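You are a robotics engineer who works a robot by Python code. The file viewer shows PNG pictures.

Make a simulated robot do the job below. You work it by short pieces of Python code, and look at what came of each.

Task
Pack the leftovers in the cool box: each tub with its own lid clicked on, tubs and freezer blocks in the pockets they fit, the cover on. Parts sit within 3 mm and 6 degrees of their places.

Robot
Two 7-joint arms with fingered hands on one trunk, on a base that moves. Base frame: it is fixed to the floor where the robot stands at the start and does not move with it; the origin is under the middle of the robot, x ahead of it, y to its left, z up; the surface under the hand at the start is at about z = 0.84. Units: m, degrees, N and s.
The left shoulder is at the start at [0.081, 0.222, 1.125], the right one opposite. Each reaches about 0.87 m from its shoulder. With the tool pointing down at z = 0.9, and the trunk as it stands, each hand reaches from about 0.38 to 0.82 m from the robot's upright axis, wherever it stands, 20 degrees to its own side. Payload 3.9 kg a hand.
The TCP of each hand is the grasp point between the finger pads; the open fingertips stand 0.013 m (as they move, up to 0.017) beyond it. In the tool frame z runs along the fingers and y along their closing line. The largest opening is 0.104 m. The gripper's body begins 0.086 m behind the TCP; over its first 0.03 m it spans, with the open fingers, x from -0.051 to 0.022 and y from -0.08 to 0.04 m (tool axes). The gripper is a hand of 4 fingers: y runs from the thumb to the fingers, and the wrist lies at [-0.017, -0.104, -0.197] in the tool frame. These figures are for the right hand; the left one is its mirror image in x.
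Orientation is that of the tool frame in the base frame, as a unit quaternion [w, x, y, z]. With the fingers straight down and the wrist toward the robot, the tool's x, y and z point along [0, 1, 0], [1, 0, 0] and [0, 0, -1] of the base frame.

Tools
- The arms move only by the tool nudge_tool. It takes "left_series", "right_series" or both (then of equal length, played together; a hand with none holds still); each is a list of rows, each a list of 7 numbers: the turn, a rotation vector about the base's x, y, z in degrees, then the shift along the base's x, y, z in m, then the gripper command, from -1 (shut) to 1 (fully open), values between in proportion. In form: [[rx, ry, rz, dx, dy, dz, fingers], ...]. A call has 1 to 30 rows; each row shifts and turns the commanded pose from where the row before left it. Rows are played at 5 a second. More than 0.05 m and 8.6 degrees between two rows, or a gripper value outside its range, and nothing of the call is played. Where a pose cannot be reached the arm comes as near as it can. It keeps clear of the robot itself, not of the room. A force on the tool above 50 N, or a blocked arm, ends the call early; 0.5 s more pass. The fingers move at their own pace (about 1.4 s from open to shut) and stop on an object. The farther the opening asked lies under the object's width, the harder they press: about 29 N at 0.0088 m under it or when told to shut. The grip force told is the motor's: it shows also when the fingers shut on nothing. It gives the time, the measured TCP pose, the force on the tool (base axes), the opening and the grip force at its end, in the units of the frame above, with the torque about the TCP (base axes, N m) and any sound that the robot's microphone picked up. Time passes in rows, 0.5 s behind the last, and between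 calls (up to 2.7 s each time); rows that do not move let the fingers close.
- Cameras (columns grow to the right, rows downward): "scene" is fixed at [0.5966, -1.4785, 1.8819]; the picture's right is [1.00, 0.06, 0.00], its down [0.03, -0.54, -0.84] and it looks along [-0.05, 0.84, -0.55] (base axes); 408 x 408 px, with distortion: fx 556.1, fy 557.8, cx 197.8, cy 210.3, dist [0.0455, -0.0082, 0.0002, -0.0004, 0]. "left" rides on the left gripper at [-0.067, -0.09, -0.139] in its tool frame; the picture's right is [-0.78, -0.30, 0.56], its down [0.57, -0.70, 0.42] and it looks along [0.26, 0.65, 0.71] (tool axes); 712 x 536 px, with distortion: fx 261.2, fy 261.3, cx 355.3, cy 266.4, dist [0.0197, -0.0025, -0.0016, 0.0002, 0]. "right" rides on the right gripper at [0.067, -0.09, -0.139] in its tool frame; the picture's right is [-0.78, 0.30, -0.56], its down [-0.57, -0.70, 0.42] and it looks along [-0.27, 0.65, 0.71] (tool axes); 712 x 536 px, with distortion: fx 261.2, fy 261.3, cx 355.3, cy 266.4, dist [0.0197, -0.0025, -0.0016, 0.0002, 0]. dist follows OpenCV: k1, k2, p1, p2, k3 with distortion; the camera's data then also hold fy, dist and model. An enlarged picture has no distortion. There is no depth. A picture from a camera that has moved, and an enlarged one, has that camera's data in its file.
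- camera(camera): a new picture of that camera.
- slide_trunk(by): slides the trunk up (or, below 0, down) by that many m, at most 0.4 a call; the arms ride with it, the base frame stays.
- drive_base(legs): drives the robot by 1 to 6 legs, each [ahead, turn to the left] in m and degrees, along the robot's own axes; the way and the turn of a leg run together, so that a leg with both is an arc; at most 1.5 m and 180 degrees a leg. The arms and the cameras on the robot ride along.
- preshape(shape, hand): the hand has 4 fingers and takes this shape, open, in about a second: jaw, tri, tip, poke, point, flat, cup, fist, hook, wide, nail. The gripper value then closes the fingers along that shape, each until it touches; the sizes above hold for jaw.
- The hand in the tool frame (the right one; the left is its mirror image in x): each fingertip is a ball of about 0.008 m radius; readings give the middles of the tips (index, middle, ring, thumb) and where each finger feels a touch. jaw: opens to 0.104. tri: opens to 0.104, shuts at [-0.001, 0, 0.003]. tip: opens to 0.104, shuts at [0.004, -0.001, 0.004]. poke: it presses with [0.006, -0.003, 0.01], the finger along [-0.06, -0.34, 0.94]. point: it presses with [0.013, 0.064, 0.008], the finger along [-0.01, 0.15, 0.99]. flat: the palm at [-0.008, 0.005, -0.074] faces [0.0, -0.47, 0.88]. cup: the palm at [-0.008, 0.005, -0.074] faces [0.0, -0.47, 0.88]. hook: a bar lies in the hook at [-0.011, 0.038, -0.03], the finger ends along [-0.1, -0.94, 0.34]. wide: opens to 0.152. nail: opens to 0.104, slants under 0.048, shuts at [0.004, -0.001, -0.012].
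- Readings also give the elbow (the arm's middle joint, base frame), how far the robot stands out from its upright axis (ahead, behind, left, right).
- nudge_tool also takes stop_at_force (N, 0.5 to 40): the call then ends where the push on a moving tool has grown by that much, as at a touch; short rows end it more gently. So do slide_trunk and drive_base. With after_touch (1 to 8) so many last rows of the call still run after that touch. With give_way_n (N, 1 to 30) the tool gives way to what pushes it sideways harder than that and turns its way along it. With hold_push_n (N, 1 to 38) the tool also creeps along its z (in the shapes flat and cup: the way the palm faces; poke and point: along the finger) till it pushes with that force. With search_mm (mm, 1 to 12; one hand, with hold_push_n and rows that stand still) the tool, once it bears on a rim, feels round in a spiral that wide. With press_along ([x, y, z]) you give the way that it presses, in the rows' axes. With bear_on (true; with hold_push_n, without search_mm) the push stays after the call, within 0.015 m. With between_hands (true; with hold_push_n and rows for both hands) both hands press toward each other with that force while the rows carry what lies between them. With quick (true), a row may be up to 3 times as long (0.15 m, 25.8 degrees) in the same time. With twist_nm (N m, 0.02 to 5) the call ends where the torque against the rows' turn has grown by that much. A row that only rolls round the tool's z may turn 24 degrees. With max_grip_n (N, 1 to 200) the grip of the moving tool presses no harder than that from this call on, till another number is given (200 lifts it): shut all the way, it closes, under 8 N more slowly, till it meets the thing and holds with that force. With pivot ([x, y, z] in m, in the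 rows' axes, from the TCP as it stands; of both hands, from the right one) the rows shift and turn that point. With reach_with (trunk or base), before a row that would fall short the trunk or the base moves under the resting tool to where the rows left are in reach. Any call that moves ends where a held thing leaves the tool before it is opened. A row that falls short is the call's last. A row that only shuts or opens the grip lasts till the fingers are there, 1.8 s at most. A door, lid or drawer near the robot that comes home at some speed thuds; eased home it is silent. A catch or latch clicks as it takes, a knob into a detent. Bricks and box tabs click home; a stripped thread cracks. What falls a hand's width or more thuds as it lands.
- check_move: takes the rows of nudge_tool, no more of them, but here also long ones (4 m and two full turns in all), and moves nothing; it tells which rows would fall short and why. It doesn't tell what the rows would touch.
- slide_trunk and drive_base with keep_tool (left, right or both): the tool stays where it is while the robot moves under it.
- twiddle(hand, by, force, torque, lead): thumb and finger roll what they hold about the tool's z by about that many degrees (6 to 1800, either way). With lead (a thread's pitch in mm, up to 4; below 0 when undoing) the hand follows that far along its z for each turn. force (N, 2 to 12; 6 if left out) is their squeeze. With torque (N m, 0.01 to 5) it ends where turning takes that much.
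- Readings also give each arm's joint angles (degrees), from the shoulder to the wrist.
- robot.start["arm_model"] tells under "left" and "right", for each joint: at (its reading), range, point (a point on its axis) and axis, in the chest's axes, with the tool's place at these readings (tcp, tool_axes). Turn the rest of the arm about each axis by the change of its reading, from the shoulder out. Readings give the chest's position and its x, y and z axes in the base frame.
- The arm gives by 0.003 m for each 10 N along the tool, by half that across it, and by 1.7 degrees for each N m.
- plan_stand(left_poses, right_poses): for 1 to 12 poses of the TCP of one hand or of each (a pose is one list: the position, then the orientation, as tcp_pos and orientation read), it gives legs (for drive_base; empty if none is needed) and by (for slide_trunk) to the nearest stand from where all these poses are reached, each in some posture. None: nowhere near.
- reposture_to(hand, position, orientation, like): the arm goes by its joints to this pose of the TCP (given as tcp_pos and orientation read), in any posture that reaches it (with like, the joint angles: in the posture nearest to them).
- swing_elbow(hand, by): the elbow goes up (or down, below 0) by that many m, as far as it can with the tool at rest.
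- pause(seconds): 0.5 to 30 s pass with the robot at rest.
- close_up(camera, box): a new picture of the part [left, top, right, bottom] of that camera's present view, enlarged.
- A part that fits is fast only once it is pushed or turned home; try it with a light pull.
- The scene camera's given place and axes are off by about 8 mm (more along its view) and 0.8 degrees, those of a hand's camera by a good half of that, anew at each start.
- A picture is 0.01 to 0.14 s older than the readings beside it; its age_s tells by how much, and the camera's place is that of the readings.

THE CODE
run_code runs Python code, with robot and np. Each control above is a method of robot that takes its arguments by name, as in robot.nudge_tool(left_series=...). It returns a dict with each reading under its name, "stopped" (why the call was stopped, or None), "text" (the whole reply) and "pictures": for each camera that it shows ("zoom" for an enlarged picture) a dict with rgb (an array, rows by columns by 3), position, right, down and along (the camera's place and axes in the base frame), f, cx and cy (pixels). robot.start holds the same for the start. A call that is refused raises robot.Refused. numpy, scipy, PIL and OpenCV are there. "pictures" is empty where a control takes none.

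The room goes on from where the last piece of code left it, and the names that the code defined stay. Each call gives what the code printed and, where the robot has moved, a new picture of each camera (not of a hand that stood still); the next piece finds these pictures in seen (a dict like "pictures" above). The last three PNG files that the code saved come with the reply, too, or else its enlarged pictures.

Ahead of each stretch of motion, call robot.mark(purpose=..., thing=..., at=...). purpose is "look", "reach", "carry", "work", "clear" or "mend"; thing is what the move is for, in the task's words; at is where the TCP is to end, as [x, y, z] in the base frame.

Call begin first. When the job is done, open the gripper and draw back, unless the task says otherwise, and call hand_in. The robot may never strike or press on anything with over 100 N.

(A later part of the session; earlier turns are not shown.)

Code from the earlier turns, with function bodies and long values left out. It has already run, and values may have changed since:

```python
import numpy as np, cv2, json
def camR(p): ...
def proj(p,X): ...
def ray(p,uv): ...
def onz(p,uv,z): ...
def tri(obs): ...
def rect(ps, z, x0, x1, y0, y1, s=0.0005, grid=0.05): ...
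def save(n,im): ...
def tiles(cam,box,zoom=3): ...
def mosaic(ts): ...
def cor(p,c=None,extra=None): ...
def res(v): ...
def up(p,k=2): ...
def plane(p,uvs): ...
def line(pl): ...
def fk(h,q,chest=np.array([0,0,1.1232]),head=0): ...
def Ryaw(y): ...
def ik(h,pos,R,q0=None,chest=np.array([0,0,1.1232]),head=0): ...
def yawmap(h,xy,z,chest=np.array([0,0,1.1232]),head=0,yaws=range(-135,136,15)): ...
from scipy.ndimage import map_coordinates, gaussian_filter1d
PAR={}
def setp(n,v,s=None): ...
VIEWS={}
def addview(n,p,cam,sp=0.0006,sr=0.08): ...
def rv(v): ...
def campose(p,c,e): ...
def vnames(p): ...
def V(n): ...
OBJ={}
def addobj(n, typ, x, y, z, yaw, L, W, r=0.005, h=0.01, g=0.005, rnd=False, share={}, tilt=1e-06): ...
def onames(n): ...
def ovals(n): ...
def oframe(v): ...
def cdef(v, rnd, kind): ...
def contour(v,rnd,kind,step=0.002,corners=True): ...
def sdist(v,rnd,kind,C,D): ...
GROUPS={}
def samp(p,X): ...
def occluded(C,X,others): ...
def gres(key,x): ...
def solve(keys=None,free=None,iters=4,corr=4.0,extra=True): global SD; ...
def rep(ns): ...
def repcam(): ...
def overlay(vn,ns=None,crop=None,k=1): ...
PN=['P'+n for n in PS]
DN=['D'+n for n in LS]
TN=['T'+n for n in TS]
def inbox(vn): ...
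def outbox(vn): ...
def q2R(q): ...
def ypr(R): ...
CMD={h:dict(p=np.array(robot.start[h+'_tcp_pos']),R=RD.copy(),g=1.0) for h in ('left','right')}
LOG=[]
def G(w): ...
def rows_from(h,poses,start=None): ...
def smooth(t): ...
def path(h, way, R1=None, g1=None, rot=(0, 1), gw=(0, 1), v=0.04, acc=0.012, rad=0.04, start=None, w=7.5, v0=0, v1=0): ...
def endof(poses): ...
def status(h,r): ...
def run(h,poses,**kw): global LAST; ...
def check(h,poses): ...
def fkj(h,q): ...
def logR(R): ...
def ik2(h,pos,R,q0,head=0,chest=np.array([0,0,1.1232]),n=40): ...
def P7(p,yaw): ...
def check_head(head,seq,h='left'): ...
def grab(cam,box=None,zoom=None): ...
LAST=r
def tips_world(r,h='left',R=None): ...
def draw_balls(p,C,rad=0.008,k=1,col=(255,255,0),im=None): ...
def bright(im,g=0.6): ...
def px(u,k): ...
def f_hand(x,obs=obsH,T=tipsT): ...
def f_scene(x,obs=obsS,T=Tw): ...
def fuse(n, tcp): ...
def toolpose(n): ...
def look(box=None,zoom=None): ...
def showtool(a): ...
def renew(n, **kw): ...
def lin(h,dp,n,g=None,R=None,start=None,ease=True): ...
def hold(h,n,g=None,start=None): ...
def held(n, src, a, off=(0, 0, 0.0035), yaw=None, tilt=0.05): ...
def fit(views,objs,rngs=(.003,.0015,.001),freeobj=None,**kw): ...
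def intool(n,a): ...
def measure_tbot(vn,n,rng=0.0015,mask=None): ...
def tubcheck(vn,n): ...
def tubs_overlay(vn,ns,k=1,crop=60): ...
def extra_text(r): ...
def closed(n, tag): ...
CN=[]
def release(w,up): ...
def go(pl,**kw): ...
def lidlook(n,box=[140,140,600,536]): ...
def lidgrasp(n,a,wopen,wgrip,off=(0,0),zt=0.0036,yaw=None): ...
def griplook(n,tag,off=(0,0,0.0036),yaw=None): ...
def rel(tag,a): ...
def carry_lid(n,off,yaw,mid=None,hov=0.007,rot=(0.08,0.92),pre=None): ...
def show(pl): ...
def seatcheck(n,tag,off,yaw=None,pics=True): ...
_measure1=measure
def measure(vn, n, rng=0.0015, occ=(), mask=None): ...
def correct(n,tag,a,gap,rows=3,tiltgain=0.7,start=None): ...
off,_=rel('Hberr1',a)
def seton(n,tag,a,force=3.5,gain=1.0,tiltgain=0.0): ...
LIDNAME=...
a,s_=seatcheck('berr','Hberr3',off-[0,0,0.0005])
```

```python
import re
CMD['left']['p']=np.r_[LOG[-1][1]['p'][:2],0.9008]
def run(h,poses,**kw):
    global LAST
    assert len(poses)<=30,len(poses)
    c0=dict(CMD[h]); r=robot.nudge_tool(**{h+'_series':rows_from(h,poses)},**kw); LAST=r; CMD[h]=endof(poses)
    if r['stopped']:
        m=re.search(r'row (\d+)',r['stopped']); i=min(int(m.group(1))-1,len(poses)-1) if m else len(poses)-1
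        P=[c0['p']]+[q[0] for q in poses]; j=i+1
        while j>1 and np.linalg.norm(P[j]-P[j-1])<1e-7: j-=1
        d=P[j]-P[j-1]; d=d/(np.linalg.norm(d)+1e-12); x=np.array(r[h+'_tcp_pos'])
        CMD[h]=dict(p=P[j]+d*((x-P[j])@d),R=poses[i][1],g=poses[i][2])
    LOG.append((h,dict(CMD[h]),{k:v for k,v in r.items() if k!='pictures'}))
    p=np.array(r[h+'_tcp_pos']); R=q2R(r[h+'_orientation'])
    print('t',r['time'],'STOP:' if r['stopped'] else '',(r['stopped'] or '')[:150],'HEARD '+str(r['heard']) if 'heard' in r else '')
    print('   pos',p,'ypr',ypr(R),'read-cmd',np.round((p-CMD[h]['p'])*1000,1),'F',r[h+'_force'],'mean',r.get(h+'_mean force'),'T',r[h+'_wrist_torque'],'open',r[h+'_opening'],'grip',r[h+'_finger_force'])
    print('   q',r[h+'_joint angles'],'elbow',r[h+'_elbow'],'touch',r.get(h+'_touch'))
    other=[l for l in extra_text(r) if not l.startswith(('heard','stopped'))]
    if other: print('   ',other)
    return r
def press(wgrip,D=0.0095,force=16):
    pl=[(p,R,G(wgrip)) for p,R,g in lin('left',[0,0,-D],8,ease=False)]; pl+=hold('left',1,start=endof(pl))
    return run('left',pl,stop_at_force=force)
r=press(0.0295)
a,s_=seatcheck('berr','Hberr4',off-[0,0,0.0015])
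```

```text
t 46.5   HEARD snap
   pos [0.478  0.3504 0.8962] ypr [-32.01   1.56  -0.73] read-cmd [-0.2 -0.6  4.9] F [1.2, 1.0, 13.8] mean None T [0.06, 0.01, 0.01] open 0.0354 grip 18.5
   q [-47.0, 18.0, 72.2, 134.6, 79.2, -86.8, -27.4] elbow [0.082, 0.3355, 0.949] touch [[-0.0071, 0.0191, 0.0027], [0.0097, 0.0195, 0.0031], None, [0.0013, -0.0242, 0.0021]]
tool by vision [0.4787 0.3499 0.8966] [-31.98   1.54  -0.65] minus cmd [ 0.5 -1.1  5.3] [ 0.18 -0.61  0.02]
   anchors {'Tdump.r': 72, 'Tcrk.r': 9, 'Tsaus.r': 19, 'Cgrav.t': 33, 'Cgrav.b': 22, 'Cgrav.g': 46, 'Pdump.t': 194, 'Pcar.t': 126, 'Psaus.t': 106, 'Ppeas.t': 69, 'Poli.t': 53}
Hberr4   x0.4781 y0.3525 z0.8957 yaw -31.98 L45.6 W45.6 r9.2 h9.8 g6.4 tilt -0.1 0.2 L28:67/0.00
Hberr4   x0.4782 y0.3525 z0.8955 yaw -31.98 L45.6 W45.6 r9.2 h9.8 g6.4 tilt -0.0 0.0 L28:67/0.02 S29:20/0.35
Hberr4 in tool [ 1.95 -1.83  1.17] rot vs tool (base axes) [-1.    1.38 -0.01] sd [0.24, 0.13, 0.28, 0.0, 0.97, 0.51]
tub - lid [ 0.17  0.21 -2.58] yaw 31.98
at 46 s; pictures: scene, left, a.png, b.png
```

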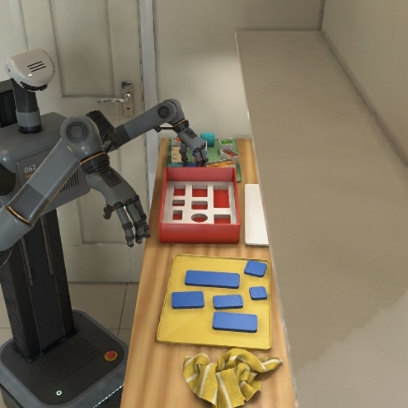

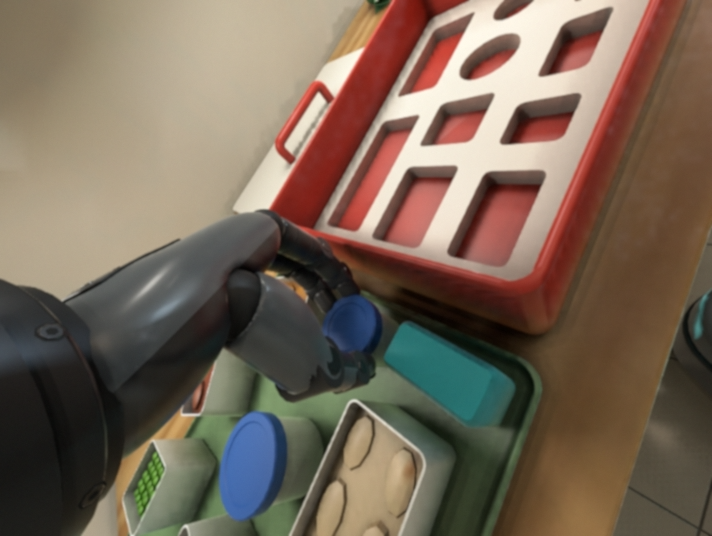

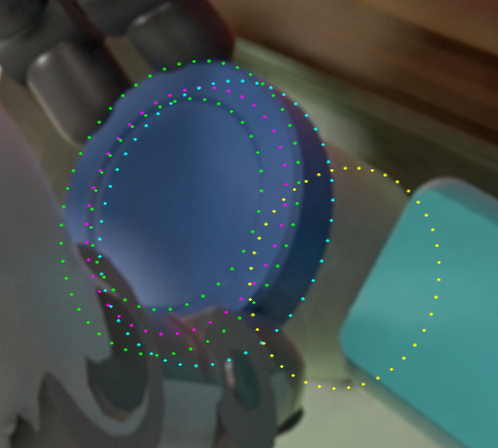

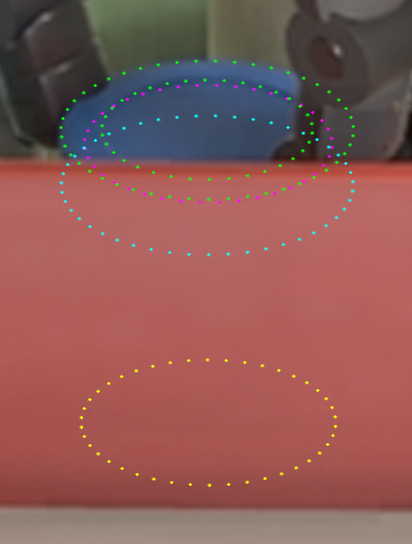

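```python
closed('berr','Hberr4')
def to_lid(n,yaw,wopen,start,off=(0,0),mid=None,rot=(0.06,0.9),z=0.870):
    v=ovals('D'+n); R1=Ryaw(yaw); t=v[:3]-R1@np.array([off[0],off[1],0]); c=start['p']
    way=[(c[0],c[1],0.96)]+(mid or [(0.61,0.27,0.962),(0.645,-0.08,0.962)])+[(t[0],t[1],0.925),(t[0],t[1],z)]
    return path('left',way,R1,G(wopen),start=start,rad=[0.04]+[0.14]*(len(way)-3)+[0.045],v=0.048,acc=0.016,rot=rot,gw=(0.1,0.4))
pl=release(0.051,0.005); e=endof(pl)
yaw=np.degrees(ovals('Dcrk')[3])-180
pl2=to_lid('crk',yaw,0.068,e,mid=[(0.6,0.24,0.962),(0.65,-0.12,0.962)],rot=(0.2,0.92)); show(pl2)
rc=check('left',pl+pl2+lin('left',[0,0,-0.015],1,start=endof(pl2)))
if 'every row' in rc['text']:
    robot.mark(purpose='clear',thing=LIDNAME['berr'],at=list(e['p'])); r=go(pl)
    robot.mark(purpose='reach',thing=LIDNAME['crk'],at=[*ovals('Dcrk')[:2],0.856]); r=go(pl2)
    a,p,R=lidlook('Dcrk')
```

```text
[0.478 0.351 0.906] -32.0 wrist dist 0.356
[0.479 0.35  0.93 ] -32.0 wrist dist 0.355
[0.488 0.342 0.953] -32.0 wrist dist 0.354
[0.509 0.323 0.961] -32.0 wrist dist 0.352
[0.542 0.293 0.961] -32.0 wrist dist 0.353
[0.571 0.256 0.962] -32.08 wrist dist 0.352
[0.592 0.213 0.962] -34.8 wrist dist 0.352
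[0.606 0.167 0.962] -38.35 wrist dist 0.353
[0.616 0.121 0.962] -42.58 wrist dist 0.356
[0.623 0.074 0.962] -47.36 wrist dist 0.363
[0.63  0.026 0.962] -52.53 wrist dist 0.375
[ 0.636 -0.021  0.962] -57.96 wrist dist 0.393
[ 0.64  -0.068  0.96 ] -63.49 wrist dist 0.414
[ 0.644 -0.116  0.958] -69.0 wrist dist 0.438
[ 0.646 -0.163  0.954] -74.32 wrist dist 0.465
[ 0.646 -0.211  0.95 ] -79.33 wrist dist 0.493
[ 0.645 -0.258  0.944] -83.86 wrist dist 0.523
[ 0.644 -0.306  0.938] -87.79 wrist dist 0.554
[ 0.642 -0.353  0.932] -90.96 wrist dist 0.587
[ 0.641 -0.389  0.924] -92.38 wrist dist 0.611
[ 0.641 -0.407  0.903] -92.38 wrist dist 0.624
[ 0.64  -0.411  0.879] -92.38 wrist dist 0.628
[ 0.64  -0.411  0.87 ] -92.38 wrist dist 0.628
27 rows: every row is in reach
left fingertips at the last pose, as now bent (base frame): [[0.632, -0.435, 0.85], [0.652, -0.436, 0.851], [0.672, -0.407, 0.918], [0.644, -0.381, 0.851]]
t 48.0   
   pos [0.4792 0.3497 0.8958] ypr [-31.85   1.    -0.56] read-cmd [ 1.  -1.3 -1. ] F [0.4, -0.6, -0.1] mean None T [-0.01, 0.01, 0.0] open 0.0507 grip 0.1
   q [-47.0, 18.1, 72.2, 134.4, 79.5, -87.0, -27.1] elbow [0.0853, 0.3356, 0.9469] touch None
t 53.0   
   pos [ 0.6422 -0.4109  0.8695] ypr [-9.229e+01  1.000e-02 -3.400e-01] read-cmd [ 1.7  0.2 -0.5] F [-0.4, 0.0, -0.3] mean None T [0.0, 0.04, 0.02] open 0.0679 grip 0.1
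   q [66.4, 25.7, -39.8, 50.2, 73.6, -64.0, -28.3] elbow [0.4485, -0.0232, 1.0567] touch None
tool by vision [ 0.6421 -0.4109  0.8698] [-9.239e+01 -6.000e-02 -3.600e-01] minus cmd [ 1.6  0.3 -0.2] [-0.36  0.07 -0.02]
Dcrk in tool [-1.6  0.2 17.1]
Dcrk     x0.6405 y-0.4111 z0.8527 yaw  87.62 L115.9 W58.8 r9.2 h9.8 g6.4  L5:8/0.09 S6:217/0.12 L7:11/0.21 L8:15/0.10 L30:164/0.11
at 53 s; pictures: scene, left, a.png
```

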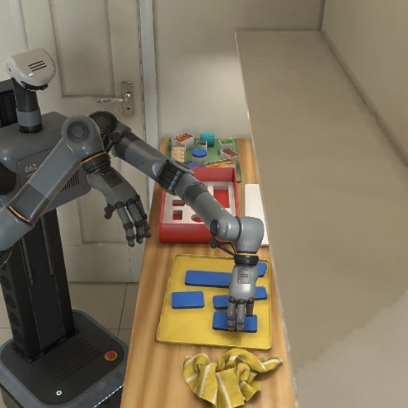

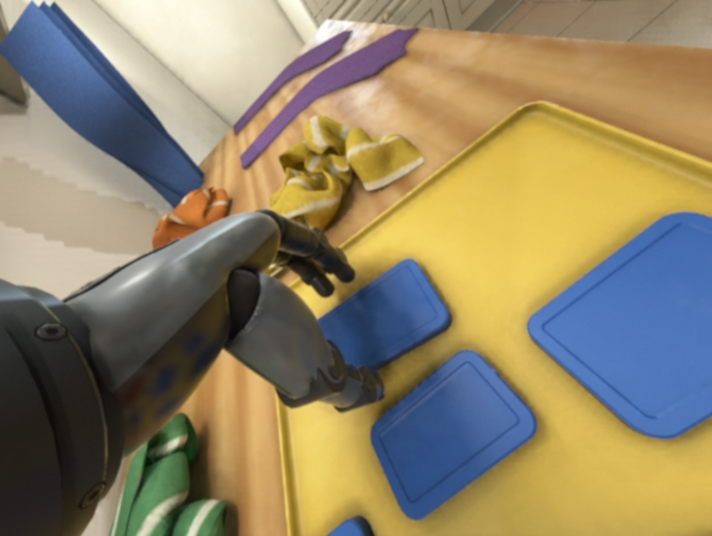

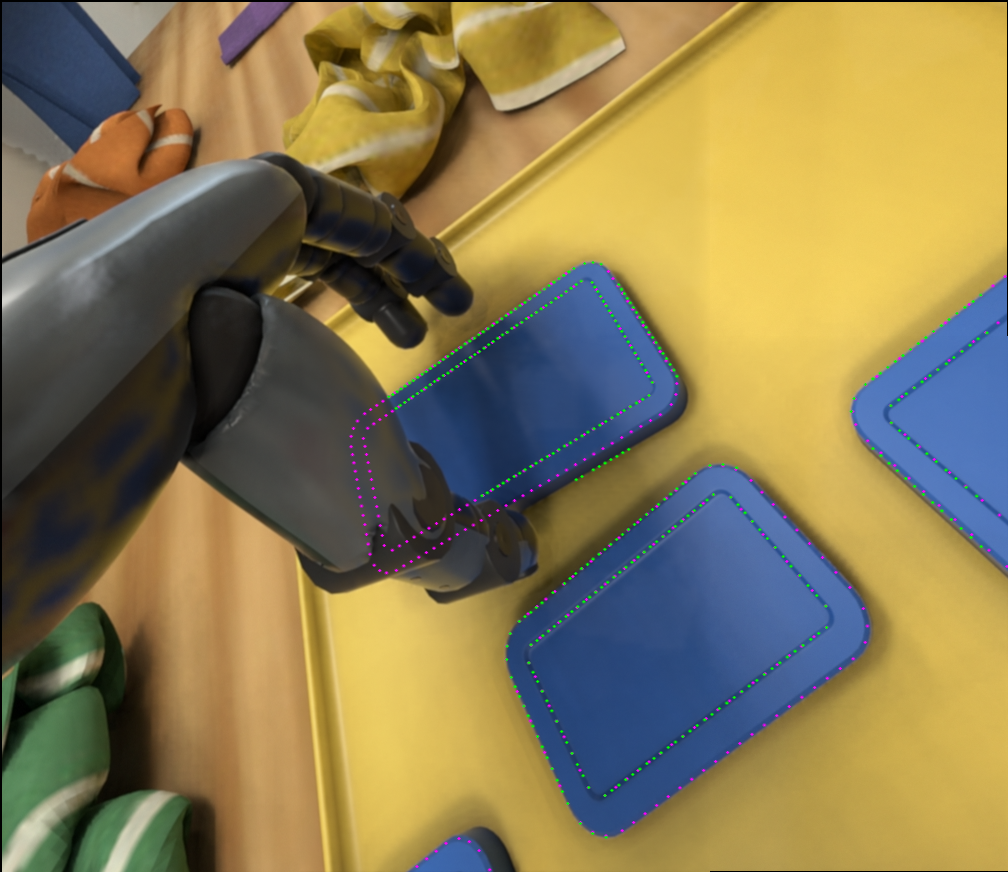

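```python
r=lidgrasp('Dcrk',a,0.066,0.0505,yaw=yaw)
a=griplook('Dcrk','Hcrk0',yaw=yaw)
```

```text
shift mm [ -1.6  -0.3 -13.5]
t 55.6   
   pos [ 0.6396 -0.4115  0.8573] ypr [-92.41   0.     0.  ] read-cmd [ 0.7 -0.1  0.8] F [0.8, -0.6, 2.7] mean [-0.17, -0.73, 2.57] T [-0.04, -0.04, 0.0] open 0.0541 grip 9.1
   q [65.9, 24.7, -40.2, 49.1, 73.3, -63.1, -29.0] elbow [0.4522, -0.029, 1.0488] touch [[-0.0097, 0.03, 0.0034], [0.011, 0.0307, 0.0072], None, [0.0007, -0.0312, 0.0048]]
tool by vision [ 0.6397 -0.4116  0.8566] [-9.249e+01 -7.000e-02  7.000e-02] minus cmd [ 0.8 -0.3  0. ] [-0.18  0.12 -0.12]
Hcrk0    x0.6409 y-0.4104 z0.8544 yaw -91.78 L115.9 W58.8 r9.2 h9.8 g6.4 tilt 0.8 -0.9 L31:186/0.10
Hcrk0 in tool [ 1.17 -1.26  2.23] rot vs tool (base axes) [ 0.77 -1.02  0.71] sd [0.16, 0.44, 0.79, 0.3, 0.52, 0.42]
at 56 s; pictures: scene, left, a.png
```

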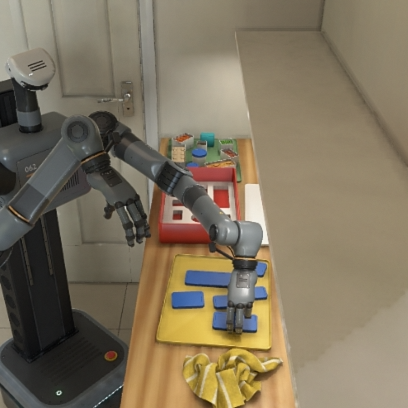

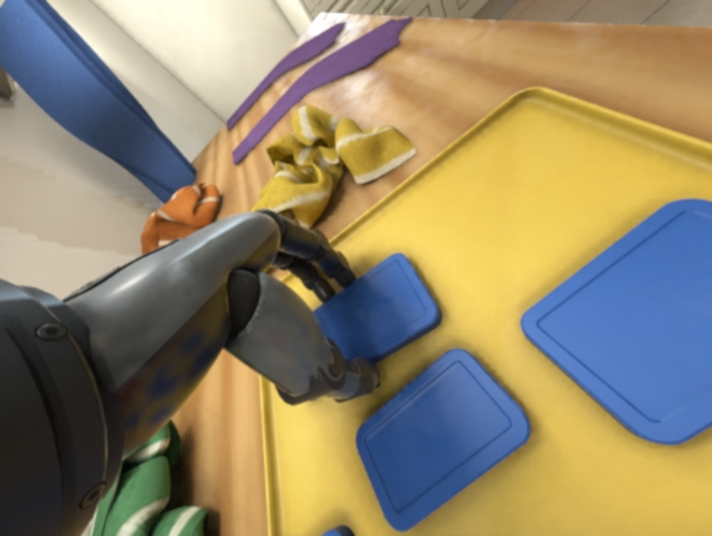

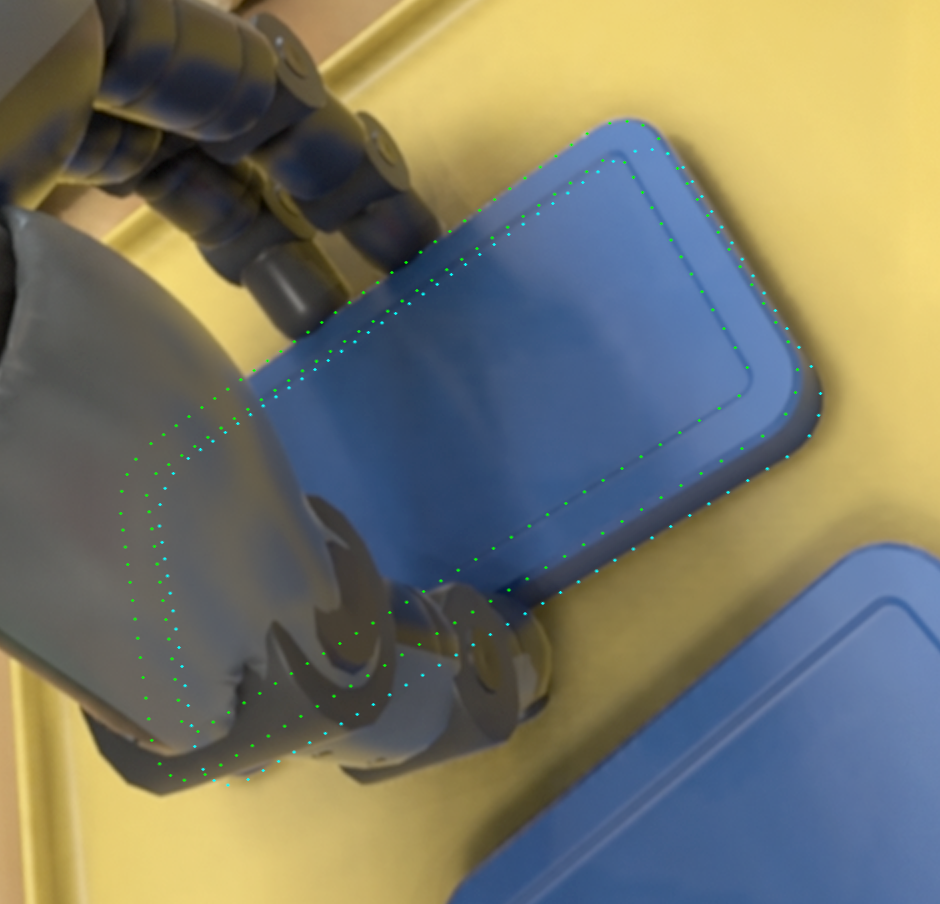

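```python
def flatfit(n,tag,a,yaw=None):
    held(tag,n,a,off=(0,0,0.0036),yaw=yaw,tilt=1e-6); setp(f'{tag}.z',PAR['lid.z'],1e-6); fit([a],[tag]); rep([tag]); intool(tag,a); return rel(tag,a)
off,dy=flatfit('Dcrk','Hcrk0f',a,yaw); DN.remove('Dcrk')
ty=np.degrees(ovals('Tcrk')[3])-dy
pl=carry_lid('crk',off,ty,mid=[(0.645,-0.12,0.962),(0.62,0.2,0.962)]); show(pl)
robot.mark(purpose='carry',thing=LIDNAME['crk'],at=[*ovals('Tcrk')[:2],0.899])
r=go(pl)
if r: a,s_=seatcheck('crk','Hcrk1',off,yaw=ty+dy)
```

```text
Hcrk0f   x0.6410 y-0.4114 z0.8527 yaw -92.38 L115.9 W58.8 r9.2 h9.8 g6.4  L31:191/0.20
Hcrk0f in tool [ 1.31 -0.32  3.87] rot vs tool (base axes) [-0.07 -0.08  0.11] sd [0.11, 0.09, 0.0, 0.15, 0.0, 0.0]
[ 0.639 -0.411  0.864] -92.37 wrist dist 0.628
[ 0.639 -0.411  0.885] -92.37 wrist dist 0.627
[ 0.639 -0.407  0.917] -92.37 wrist dist 0.622
[ 0.639 -0.39   0.941] -92.0 wrist dist 0.611
[ 0.64  -0.361  0.955] -91.28 wrist dist 0.591
[ 0.641 -0.318  0.957] -90.11 wrist dist 0.564
[ 0.642 -0.271  0.958] -88.64 wrist dist 0.536
[ 0.643 -0.225  0.959] -86.97 wrist dist 0.511
[ 0.643 -0.178  0.96 ] -85.16 wrist dist 0.488
[ 0.642 -0.132  0.961] -83.23 wrist dist 0.467
[ 0.641 -0.086  0.962] -81.22 wrist dist 0.450
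[ 0.638 -0.039  0.962] -79.17 wrist dist 0.436
[0.635 0.007 0.962] -77.12 wrist dist 0.426
[0.631 0.053 0.962] -75.11 wrist dist 0.420
[0.628 0.1   0.962] -73.17 wrist dist 0.420
[0.623 0.146 0.962] -71.33 wrist dist 0.424
[0.617 0.192 0.961] -69.65 wrist dist 0.432
[0.61  0.238 0.96 ] -68.15 wrist dist 0.444
[0.602 0.283 0.959] -66.88 wrist dist 0.459
[0.592 0.326 0.957] -65.92 wrist dist 0.476
[0.585 0.357 0.954] -65.73 wrist dist 0.491
[0.582 0.373 0.94 ] -65.73 wrist dist 0.500
[0.581 0.378 0.921] -65.73 wrist dist 0.502
[0.581 0.378 0.914] -65.73 wrist dist 0.502
t 60.8   
   pos [0.5828 0.3765 0.9116] ypr [-6.576e+01  6.000e-02 -2.500e-01] read-cmd [ 2.  -1.2 -2. ] F [0.3, 0.6, -0.7] mean None T [-0.01, 0.01, -0.01] open 0.0536 grip 9.7
   q [-37.4, 49.5, 67.4, 97.5, 95.9, -98.4, -57.3] elbow [0.2309, 0.3899, 1.0038] touch [[-0.0097, 0.0304, 0.0039], [0.0109, 0.0302, 0.0028], None, [0.0004, -0.0301, 0.0031]]
tool by vision [0.5829 0.3771 0.9121] [-65.81   0.16  -0.23] minus cmd [ 2.2 -0.5 -1.5] [-0.14 -0.24 -0.07]
   anchors {'Tdump.r': 41, 'Tsaus.r': 69, 'Cgrav.t': 21, 'Cgrav.g': 37, 'Cberr.t': 18, 'Cberr.b': 5, 'Cberr.g': 51, 'Pdump.t': 146, 'Pcrk.t': 86, 'Pcar.t': 76, 'Psaus.t': 63, 'Ppeas.t': 82, 'Poli.t': 15, 'Pgrav.t': 5}
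Hcrk1    x0.5837 y0.3790 z0.9103 yaw -65.17 L115.9 W58.8 r9.2 h9.8 g6.4 tilt 1.8 0.0 L32:191/0.10
Hcrk1    x0.5836 y0.3791 z0.9105 yaw -65.14 L115.9 W58.8 r9.2 h9.8 g6.4 tilt 1.9 0.1 L32:191/0.11 S33:19/0.10
Hcrk1 in tool [ 1.38 -1.48  1.63] rot vs tool (base axes) [2.03 0.3  0.67] sd [0.22, 0.27, 0.56, 0.29, 0.43, 0.32]
tub - lid [ -1.79  -0.54 -17.56] yaw -0.49
at 61 s; pictures: scene, left, a.png, b.png
```

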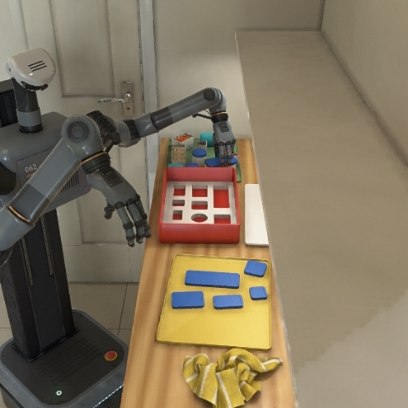

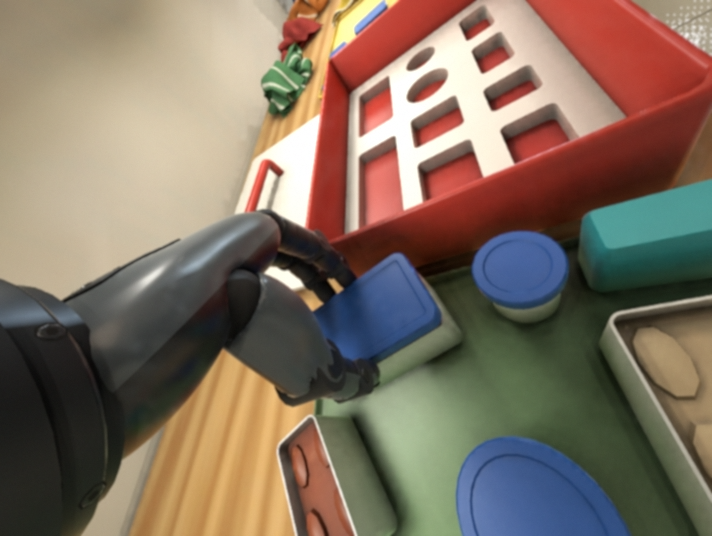

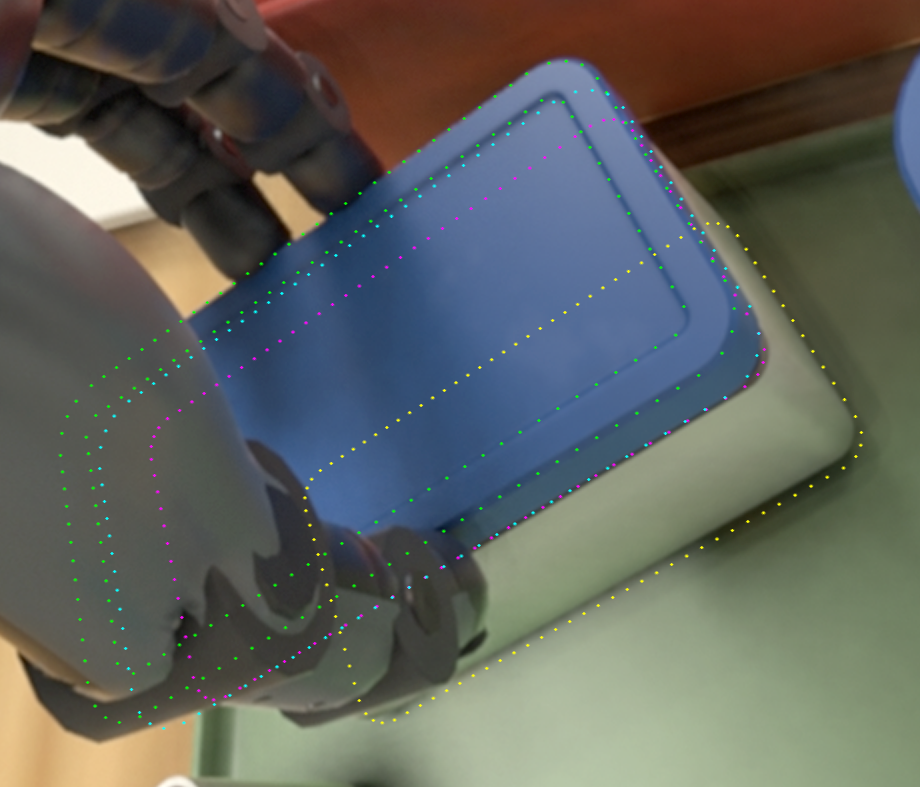

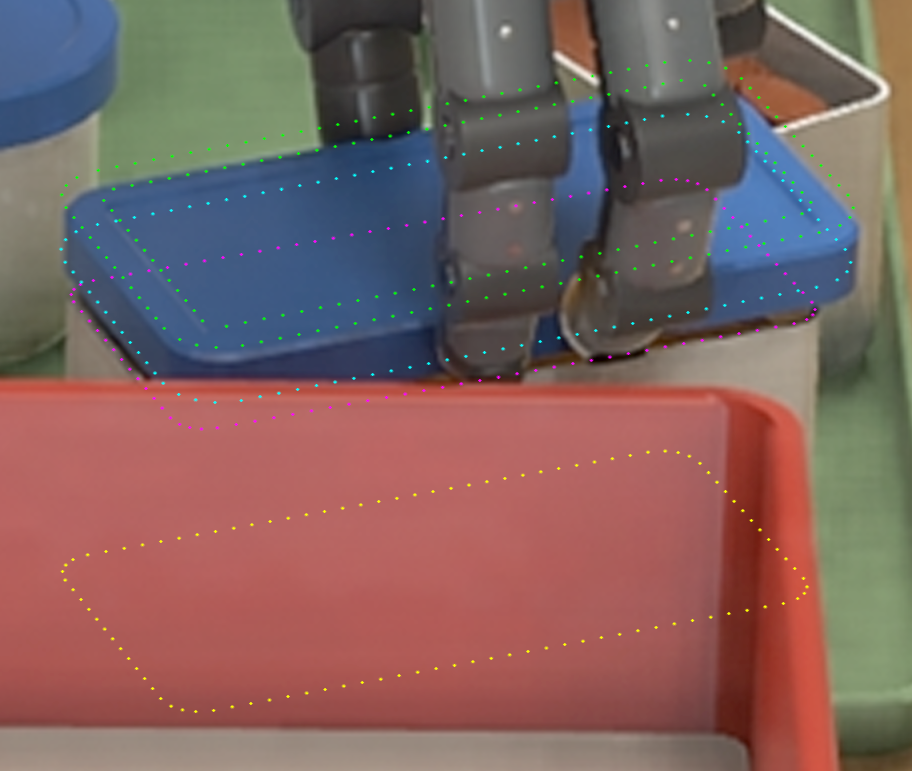

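```python
REF={}
def objxy(key):
    vn,n,kind=key; x=np.array([PAR[m] for m in vnames(VIEWS[vn])+onames(n)]); C,R=campose(VIEWS[vn],x[:6],x[6:12]); v=x[12:]
    o,Ro=oframe(v); c=(C-o)@Ro; d=GROUPS[key]['d']@R@Ro; dz=cdef(v,OBJ[n]['rnd'],kind)[3]
    return c[:2]+d[:,:2]*((dz-c[2])/d[:,2])[:,None], sdist(v,OBJ[n]['rnd'],kind,C,GROUPS[key]['d']@R)
def setref(tag,a):
    p,R=toolpose(a); o,Ro=oframe(ovals(tag))
    REF.clear(); REF.update(off=(o-p)@R,Rrel=R.T@Ro,pts={k[2]:objxy(k) for k in GROUPS if k[:2]==(a,tag)})
def gres(key,x):
    vn,n,kind=key; g=GROUPS[key]; C,R=campose(VIEWS[vn],x[:6],x[6:12])
    return (sdist(x[12:],OBJ[n]['rnd'],kind,C,g['d']@R)-g.get('bias',0))/g['sig']
def addbias(a,tag):
    for key in [k for k in GROUPS if k[:2]==(a,tag)]:
        if key[2] not in REF['pts']: GROUPS.pop(key); continue
        P,_=objxy(key); Pr,res=REF['pts'][key[2]]; W=np.exp(-((P[:,None]-Pr[None])**2).sum(-1)/2/0.003**2)
        keep=W.max(1)>0.3; g=GROUPS[key]
        if keep.sum()<4: GROUPS.pop(key); continue
        g['bias']=((W@res)/(W.sum(1)+1e-12))[keep]
        for f in ('uv','d','sig'): g[f]=g[f][keep]
def inhand(src,tag,a,s_=None,sp=0.0012,st=1.2,dz=0,smask=None):
    p,R=toolpose(a); c=p+R@(REF['off']+[0,0,dz]); Ro=R@REF['Rrel']; o=OBJ[src]
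    n_=Ro[:,2]; tv=np.cross([0,0,1],n_); Rz=rv(tv).T@Ro
    OBJ[tag]={'typ':o['typ'],'rnd':o['rnd'],'n':dict(o['n'])}
    for k,val,s in (('x',c[0],sp*2),('y',c[1],sp*2),('z',c[2],sp),('yaw',np.arctan2(Rz[1,0],Rz[0,0]),1e-6 if o['rnd'] else .03),('tx',tv[0],np.radians(st)),('ty',tv[1],np.radians(st))):
        OBJ[tag]['n'][k]=f'{tag}.{k}'; setp(f'{tag}.{k}',val,s)
    fn={f'{tag}.{k}' for k in ('x','y','z','yaw','tx','ty')}
    for i,(rng,rs) in enumerate(((.002,None),(.0012,.0025),(.001,.0015),(.001,.0012))):
        measure(a,tag,rng); addbias(a,tag)
        if rs and s_: measure(s_,tag,rs,mask=smask)
        solve(keys=[k for k in GROUPS if k[1]==tag],free=lambda m:m in fn,iters=3,extra=False)
        if i==0: print('hand only:',end=' '); intool(tag,a)
    rep([tag]); intool(tag,a)
aref=[k[0] for k in GROUPS if k[1]=='Hcrk0f'][0]; setref('Hcrk0f',aref)
for k in [k for k in GROUPS if k[1] in('Hcrk1','Hcrk0')]: GROUPS.pop(k)
def anchor(a,skip=()):
    fn={f'v{a}.{i}' for i in range(6)}
    for rng in (.003,.0012):
        for m in TN+CN:
            if m not in skip: measure(a,m,rng,occ=['B1','B2'])
        for m in PN: measure(a,m,rng,mask=inbox(a))
        solve(keys=[k for k in GROUPS if k[0]==a and k[1][0]!='H'],free=lambda m:m in fn,iters=3,extra=False)
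    showtool(a); print('   anchors',{k[1]+'.'+k[2][0]:len(GROUPS[k]['uv']) for k in GROUPS if k[0]==a})
def report(n,tag,a,s_):
    tub='T'+n; d=ovals(tub)-ovals(tag); print('tub - lid',(d[:3]*1000).round(2),'yaw',round((np.degrees(d[3])+45)%90-45,2))
    save('a.png',tubs_overlay(a,[tub,tag],2)); save('b.png',tubs_overlay(s_,[tub,tag],4))
def seatcheck(n,tag,dz=0):
    a=look([200,100,712,536]); s_=grab('scene',[160,118,245,186],6); anchor(a,['T'+n]); inhand('D'+n,tag,a,s_,dz=dz); report(n,tag,a,s_); return a,s_
inhand('Dcrk','Hcrk1',a,s_); report('crk','Hcrk1',a,s_)
```

```text
hand only: Hcrk1 in tool [ 1.53 -0.3   3.69] rot vs tool (base axes) [0.63 0.58 0.07] sd [0.22, 0.29, 0.61, 0.26, 0.44, 0.35]
Hcrk1    x0.5844 y0.3779 z0.9081 yaw -65.68 L115.9 W58.8 r9.2 h9.8 g6.4 tilt 0.3 0.1 L32:192/0.10 S33:76/0.20
Hcrk1 in tool [ 1.61 -0.13  4.02] rot vs tool (base axes) [0.44 0.38 0.12] sd [0.09, 0.09, 0.13, 0.16, 0.19, 0.16]
tub - lid [ -2.56   0.6  -15.19] yaw 0.06
at 61 s; pictures: a.png, b.png
```

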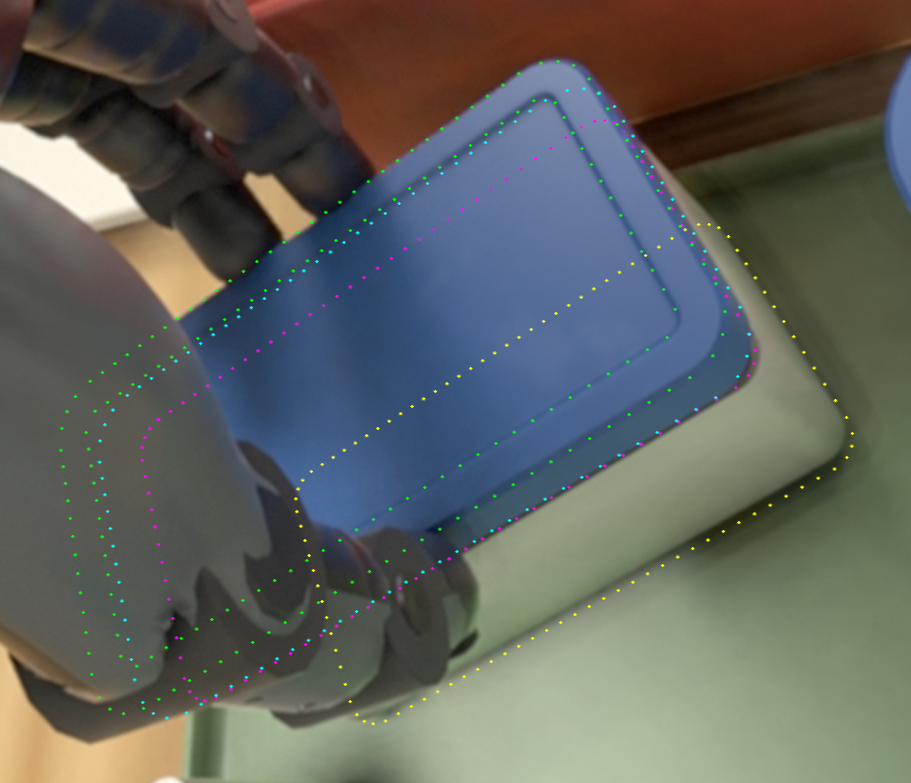

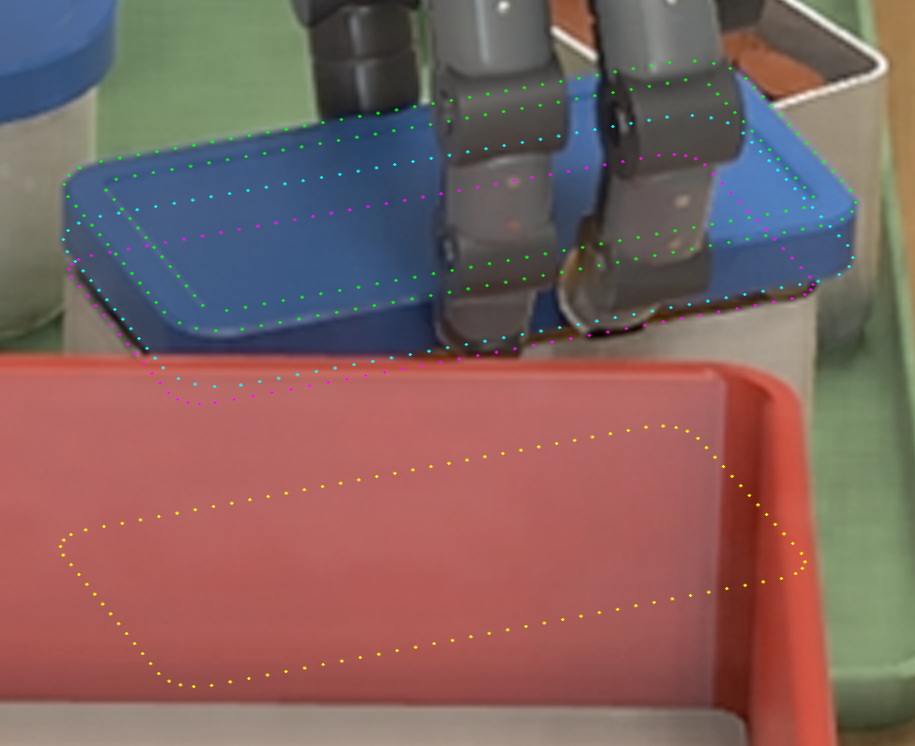

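```python
r=go(correct('crk','Hcrk1',a,0.002,2,tiltgain=0.0))
a,s_=seatcheck('crk','Hcrk2')
```

```text
correction mm [-2.56  0.6  -3.39] deg [0.   0.   0.06]
t 61.5   
   pos [0.5795 0.3795 0.9096] ypr [-65.76   0.2   -0.16] read-cmd [ 1.3  1.2 -0.6] F [-0.4, -0.5, -0.9] mean None T [0.04, -0.01, -0.01] open 0.0536 grip 9.7
   q [-37.7, 48.8, 67.4, 97.9, 95.8, -98.4, -57.8] elbow [0.2273, 0.3903, 1.0] touch [[-0.0111, 0.0305, 0.0031], [0.0103, 0.0295, 0.0039], None, [0.0005, -0.0293, 0.0037]]
tool by vision [0.5797 0.379  0.9086] [-65.82   0.25  -0.21] minus cmd [ 1.5  0.7 -1.6] [-0.09 -0.31 -0.14]
   anchors {'Tdump.r': 45, 'Tsaus.r': 70, 'Cgrav.t': 23, 'Cgrav.g': 38, 'Cberr.t': 19, 'Cberr.g': 51, 'Pdump.t': 144, 'Pcrk.t': 80, 'Pcar.t': 73, 'Psaus.t': 57, 'Ppeas.t': 78, 'Poli.t': 11}
hand only: Hcrk2 in tool [1.72 0.26 4.67] rot vs tool (base axes) [0.17 0.32 0.13] sd [0.22, 0.29, 0.61, 0.26, 0.44, 0.35]
Hcrk2    x0.5812 y0.3797 z0.9045 yaw -65.64 L115.9 W58.8 r9.2 h9.8 g6.4 tilt 0.4 0.1 L34:192/0.10 S35:73/0.13
Hcrk2 in tool [ 1.65 -0.06  4.09] rot vs tool (base axes) [0.53 0.46 0.18] sd [0.09, 0.09, 0.13, 0.16, 0.19, 0.16]
tub - lid [  0.61  -1.23 -11.62] yaw 0.02
at 62 s; pictures: scene, left, a.png, b.png
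```

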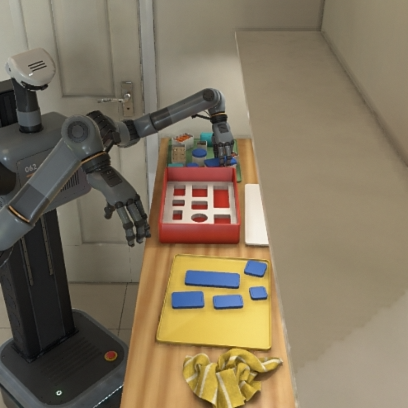

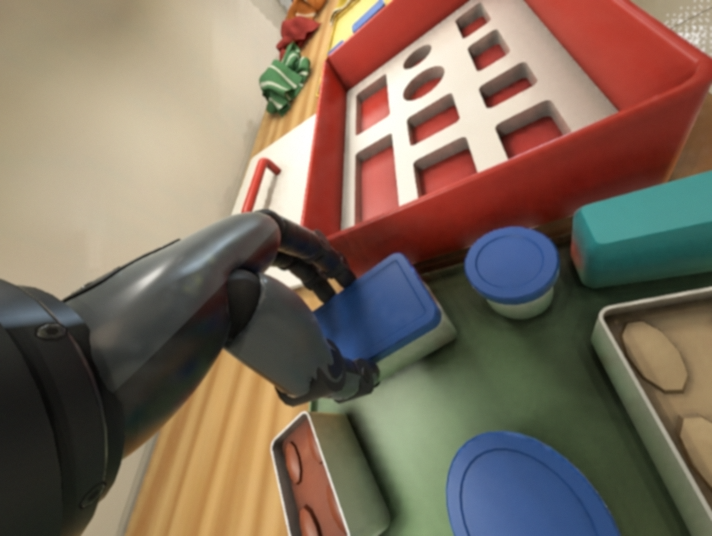

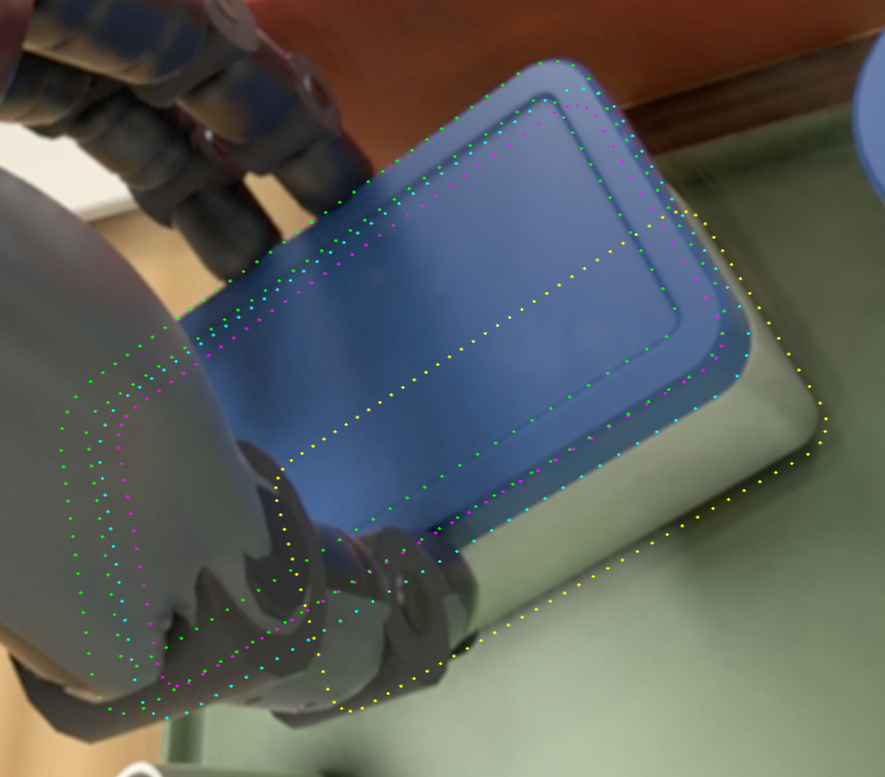

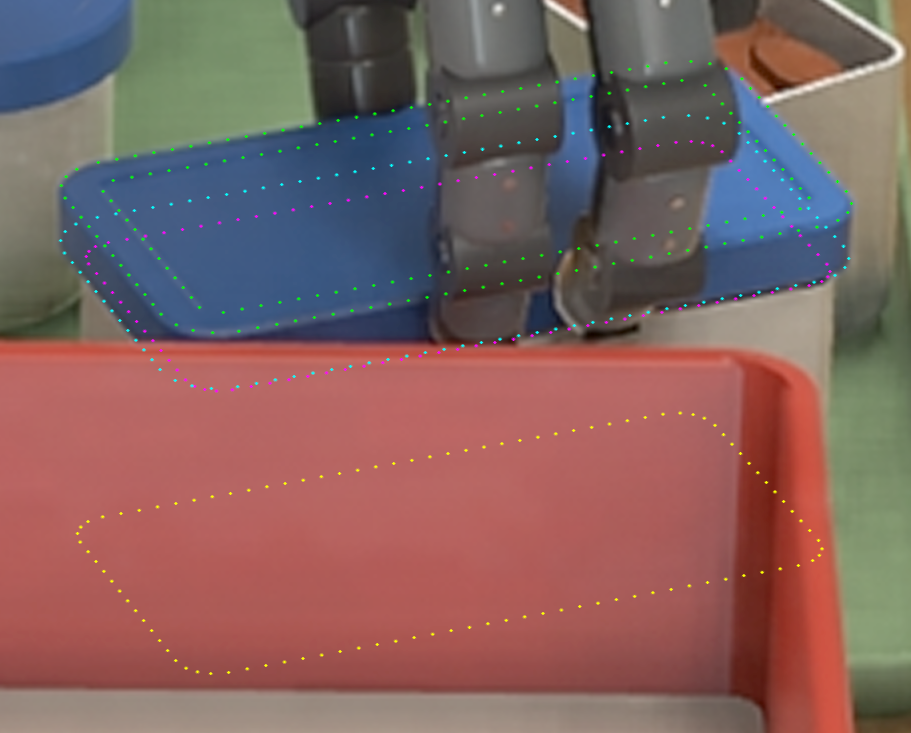

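```python
def correct(n,tag,a,gap,rows=3,tiltgain=0.0,gain=0.75,yawgain=1.0):
    t=ovals('T'+n); v=ovals(tag); p,R=toolpose(a)
    dyaw=0 if OBJ[tag]['rnd'] else yawgain*np.radians((np.degrees(t[3]-v[3])+45)%90-45)
    dR=rv([-v[4]*tiltgain,-v[5]*tiltgain,0])@rv([0,0,dyaw])
    d=t[:3]+[0,0,0.0098+gap]-(p+dR@(v[:3]-p)); d[:2]*=gain; print('correction mm',(d*1000).round(2),'deg',np.degrees(logR(dR)).round(2))
    return lin('left',d,rows,R=dR@CMD['left']['R'],ease=False)
def seton(n,tag,a,force=3.5,gain=0.7,yawgain=1.0):
    t=ovals('T'+n); v=ovals(tag); gap=v[2]-t[2]-0.0098
    pl=correct(n,tag,a,gap-0.0008,2,gain=gain,yawgain=yawgain)
    D=gap-0.0008+0.0098-0.0037+0.0018
    pl+=lin('left',[0,0,-D],int(np.ceil(D/0.0013)),start=endof(pl),ease=False); pl+=hold('left',1,start=endof(pl))
    robot.mark(purpose='work',thing=LIDNAME[n],at=[t[0],t[1],0.899])
    return run('left',pl,stop_at_force=force)
r=seton('crk','Hcrk2',a,gain=0.7,yawgain=0)
a,s_=seatcheck('crk','Hcrk3')
```

```text
correction mm [ 0.43 -0.86 -0.8 ] deg [0. 0. 0.]
t 63.7   
   pos [0.5795 0.3772 0.9009] ypr [-65.76   0.18  -0.27] read-cmd [ 0.9 -0.2  0.4] F [0.6, -0.9, 2.5] mean None T [-0.04, 0.02, 0.01] open 0.0535 grip 9.7
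   q [-37.4, 48.2, 66.5, 97.9, 95.2, -97.6, -58.3] elbow [0.2246, 0.3875, 0.9942] touch [[-0.0102, 0.0299, 0.0039], [0.0119, 0.0293, 0.0035], None, [-0.0009, -0.0297, 0.0028]]
tool by vision [0.58   0.3774 0.9003] [-65.79   0.22  -0.29] minus cmd [ 1.3 -0.1 -0.2] [-0.17 -0.31 -0.12]
   anchors {'Tdump.r': 41, 'Tsaus.r': 67, 'Cgrav.t': 21, 'Cgrav.g': 36, 'Cberr.t': 21, 'Cberr.b': 5, 'Cberr.g': 51, 'Pdump.t': 141, 'Pcrk.t': 70, 'Pcar.t': 71, 'Psaus.t': 44, 'Ppeas.t': 68}
hand only: Hcrk3 in tool [1.87 0.29 4.32] rot vs tool (base axes) [-0.2   0.2   0.18] sd [0.22, 0.29, 0.6, 0.26, 0.44, 0.36]
Hcrk3    x0.5816 y0.3781 z0.8966 yaw -65.69 L115.9 W58.8 r9.2 h9.8 g6.4 tilt -0.1 0.2 L36:186/0.09 S37:81/0.19
Hcrk3 in tool [ 1.77 -0.05  3.69] rot vs tool (base axes) [0.12 0.52 0.1 ] sd [0.08, 0.09, 0.12, 0.15, 0.19, 0.15]
tub - lid [ 0.25  0.4  -3.65] yaw 0.07
at 64 s; pictures: scene, left, a.png, b.png
```

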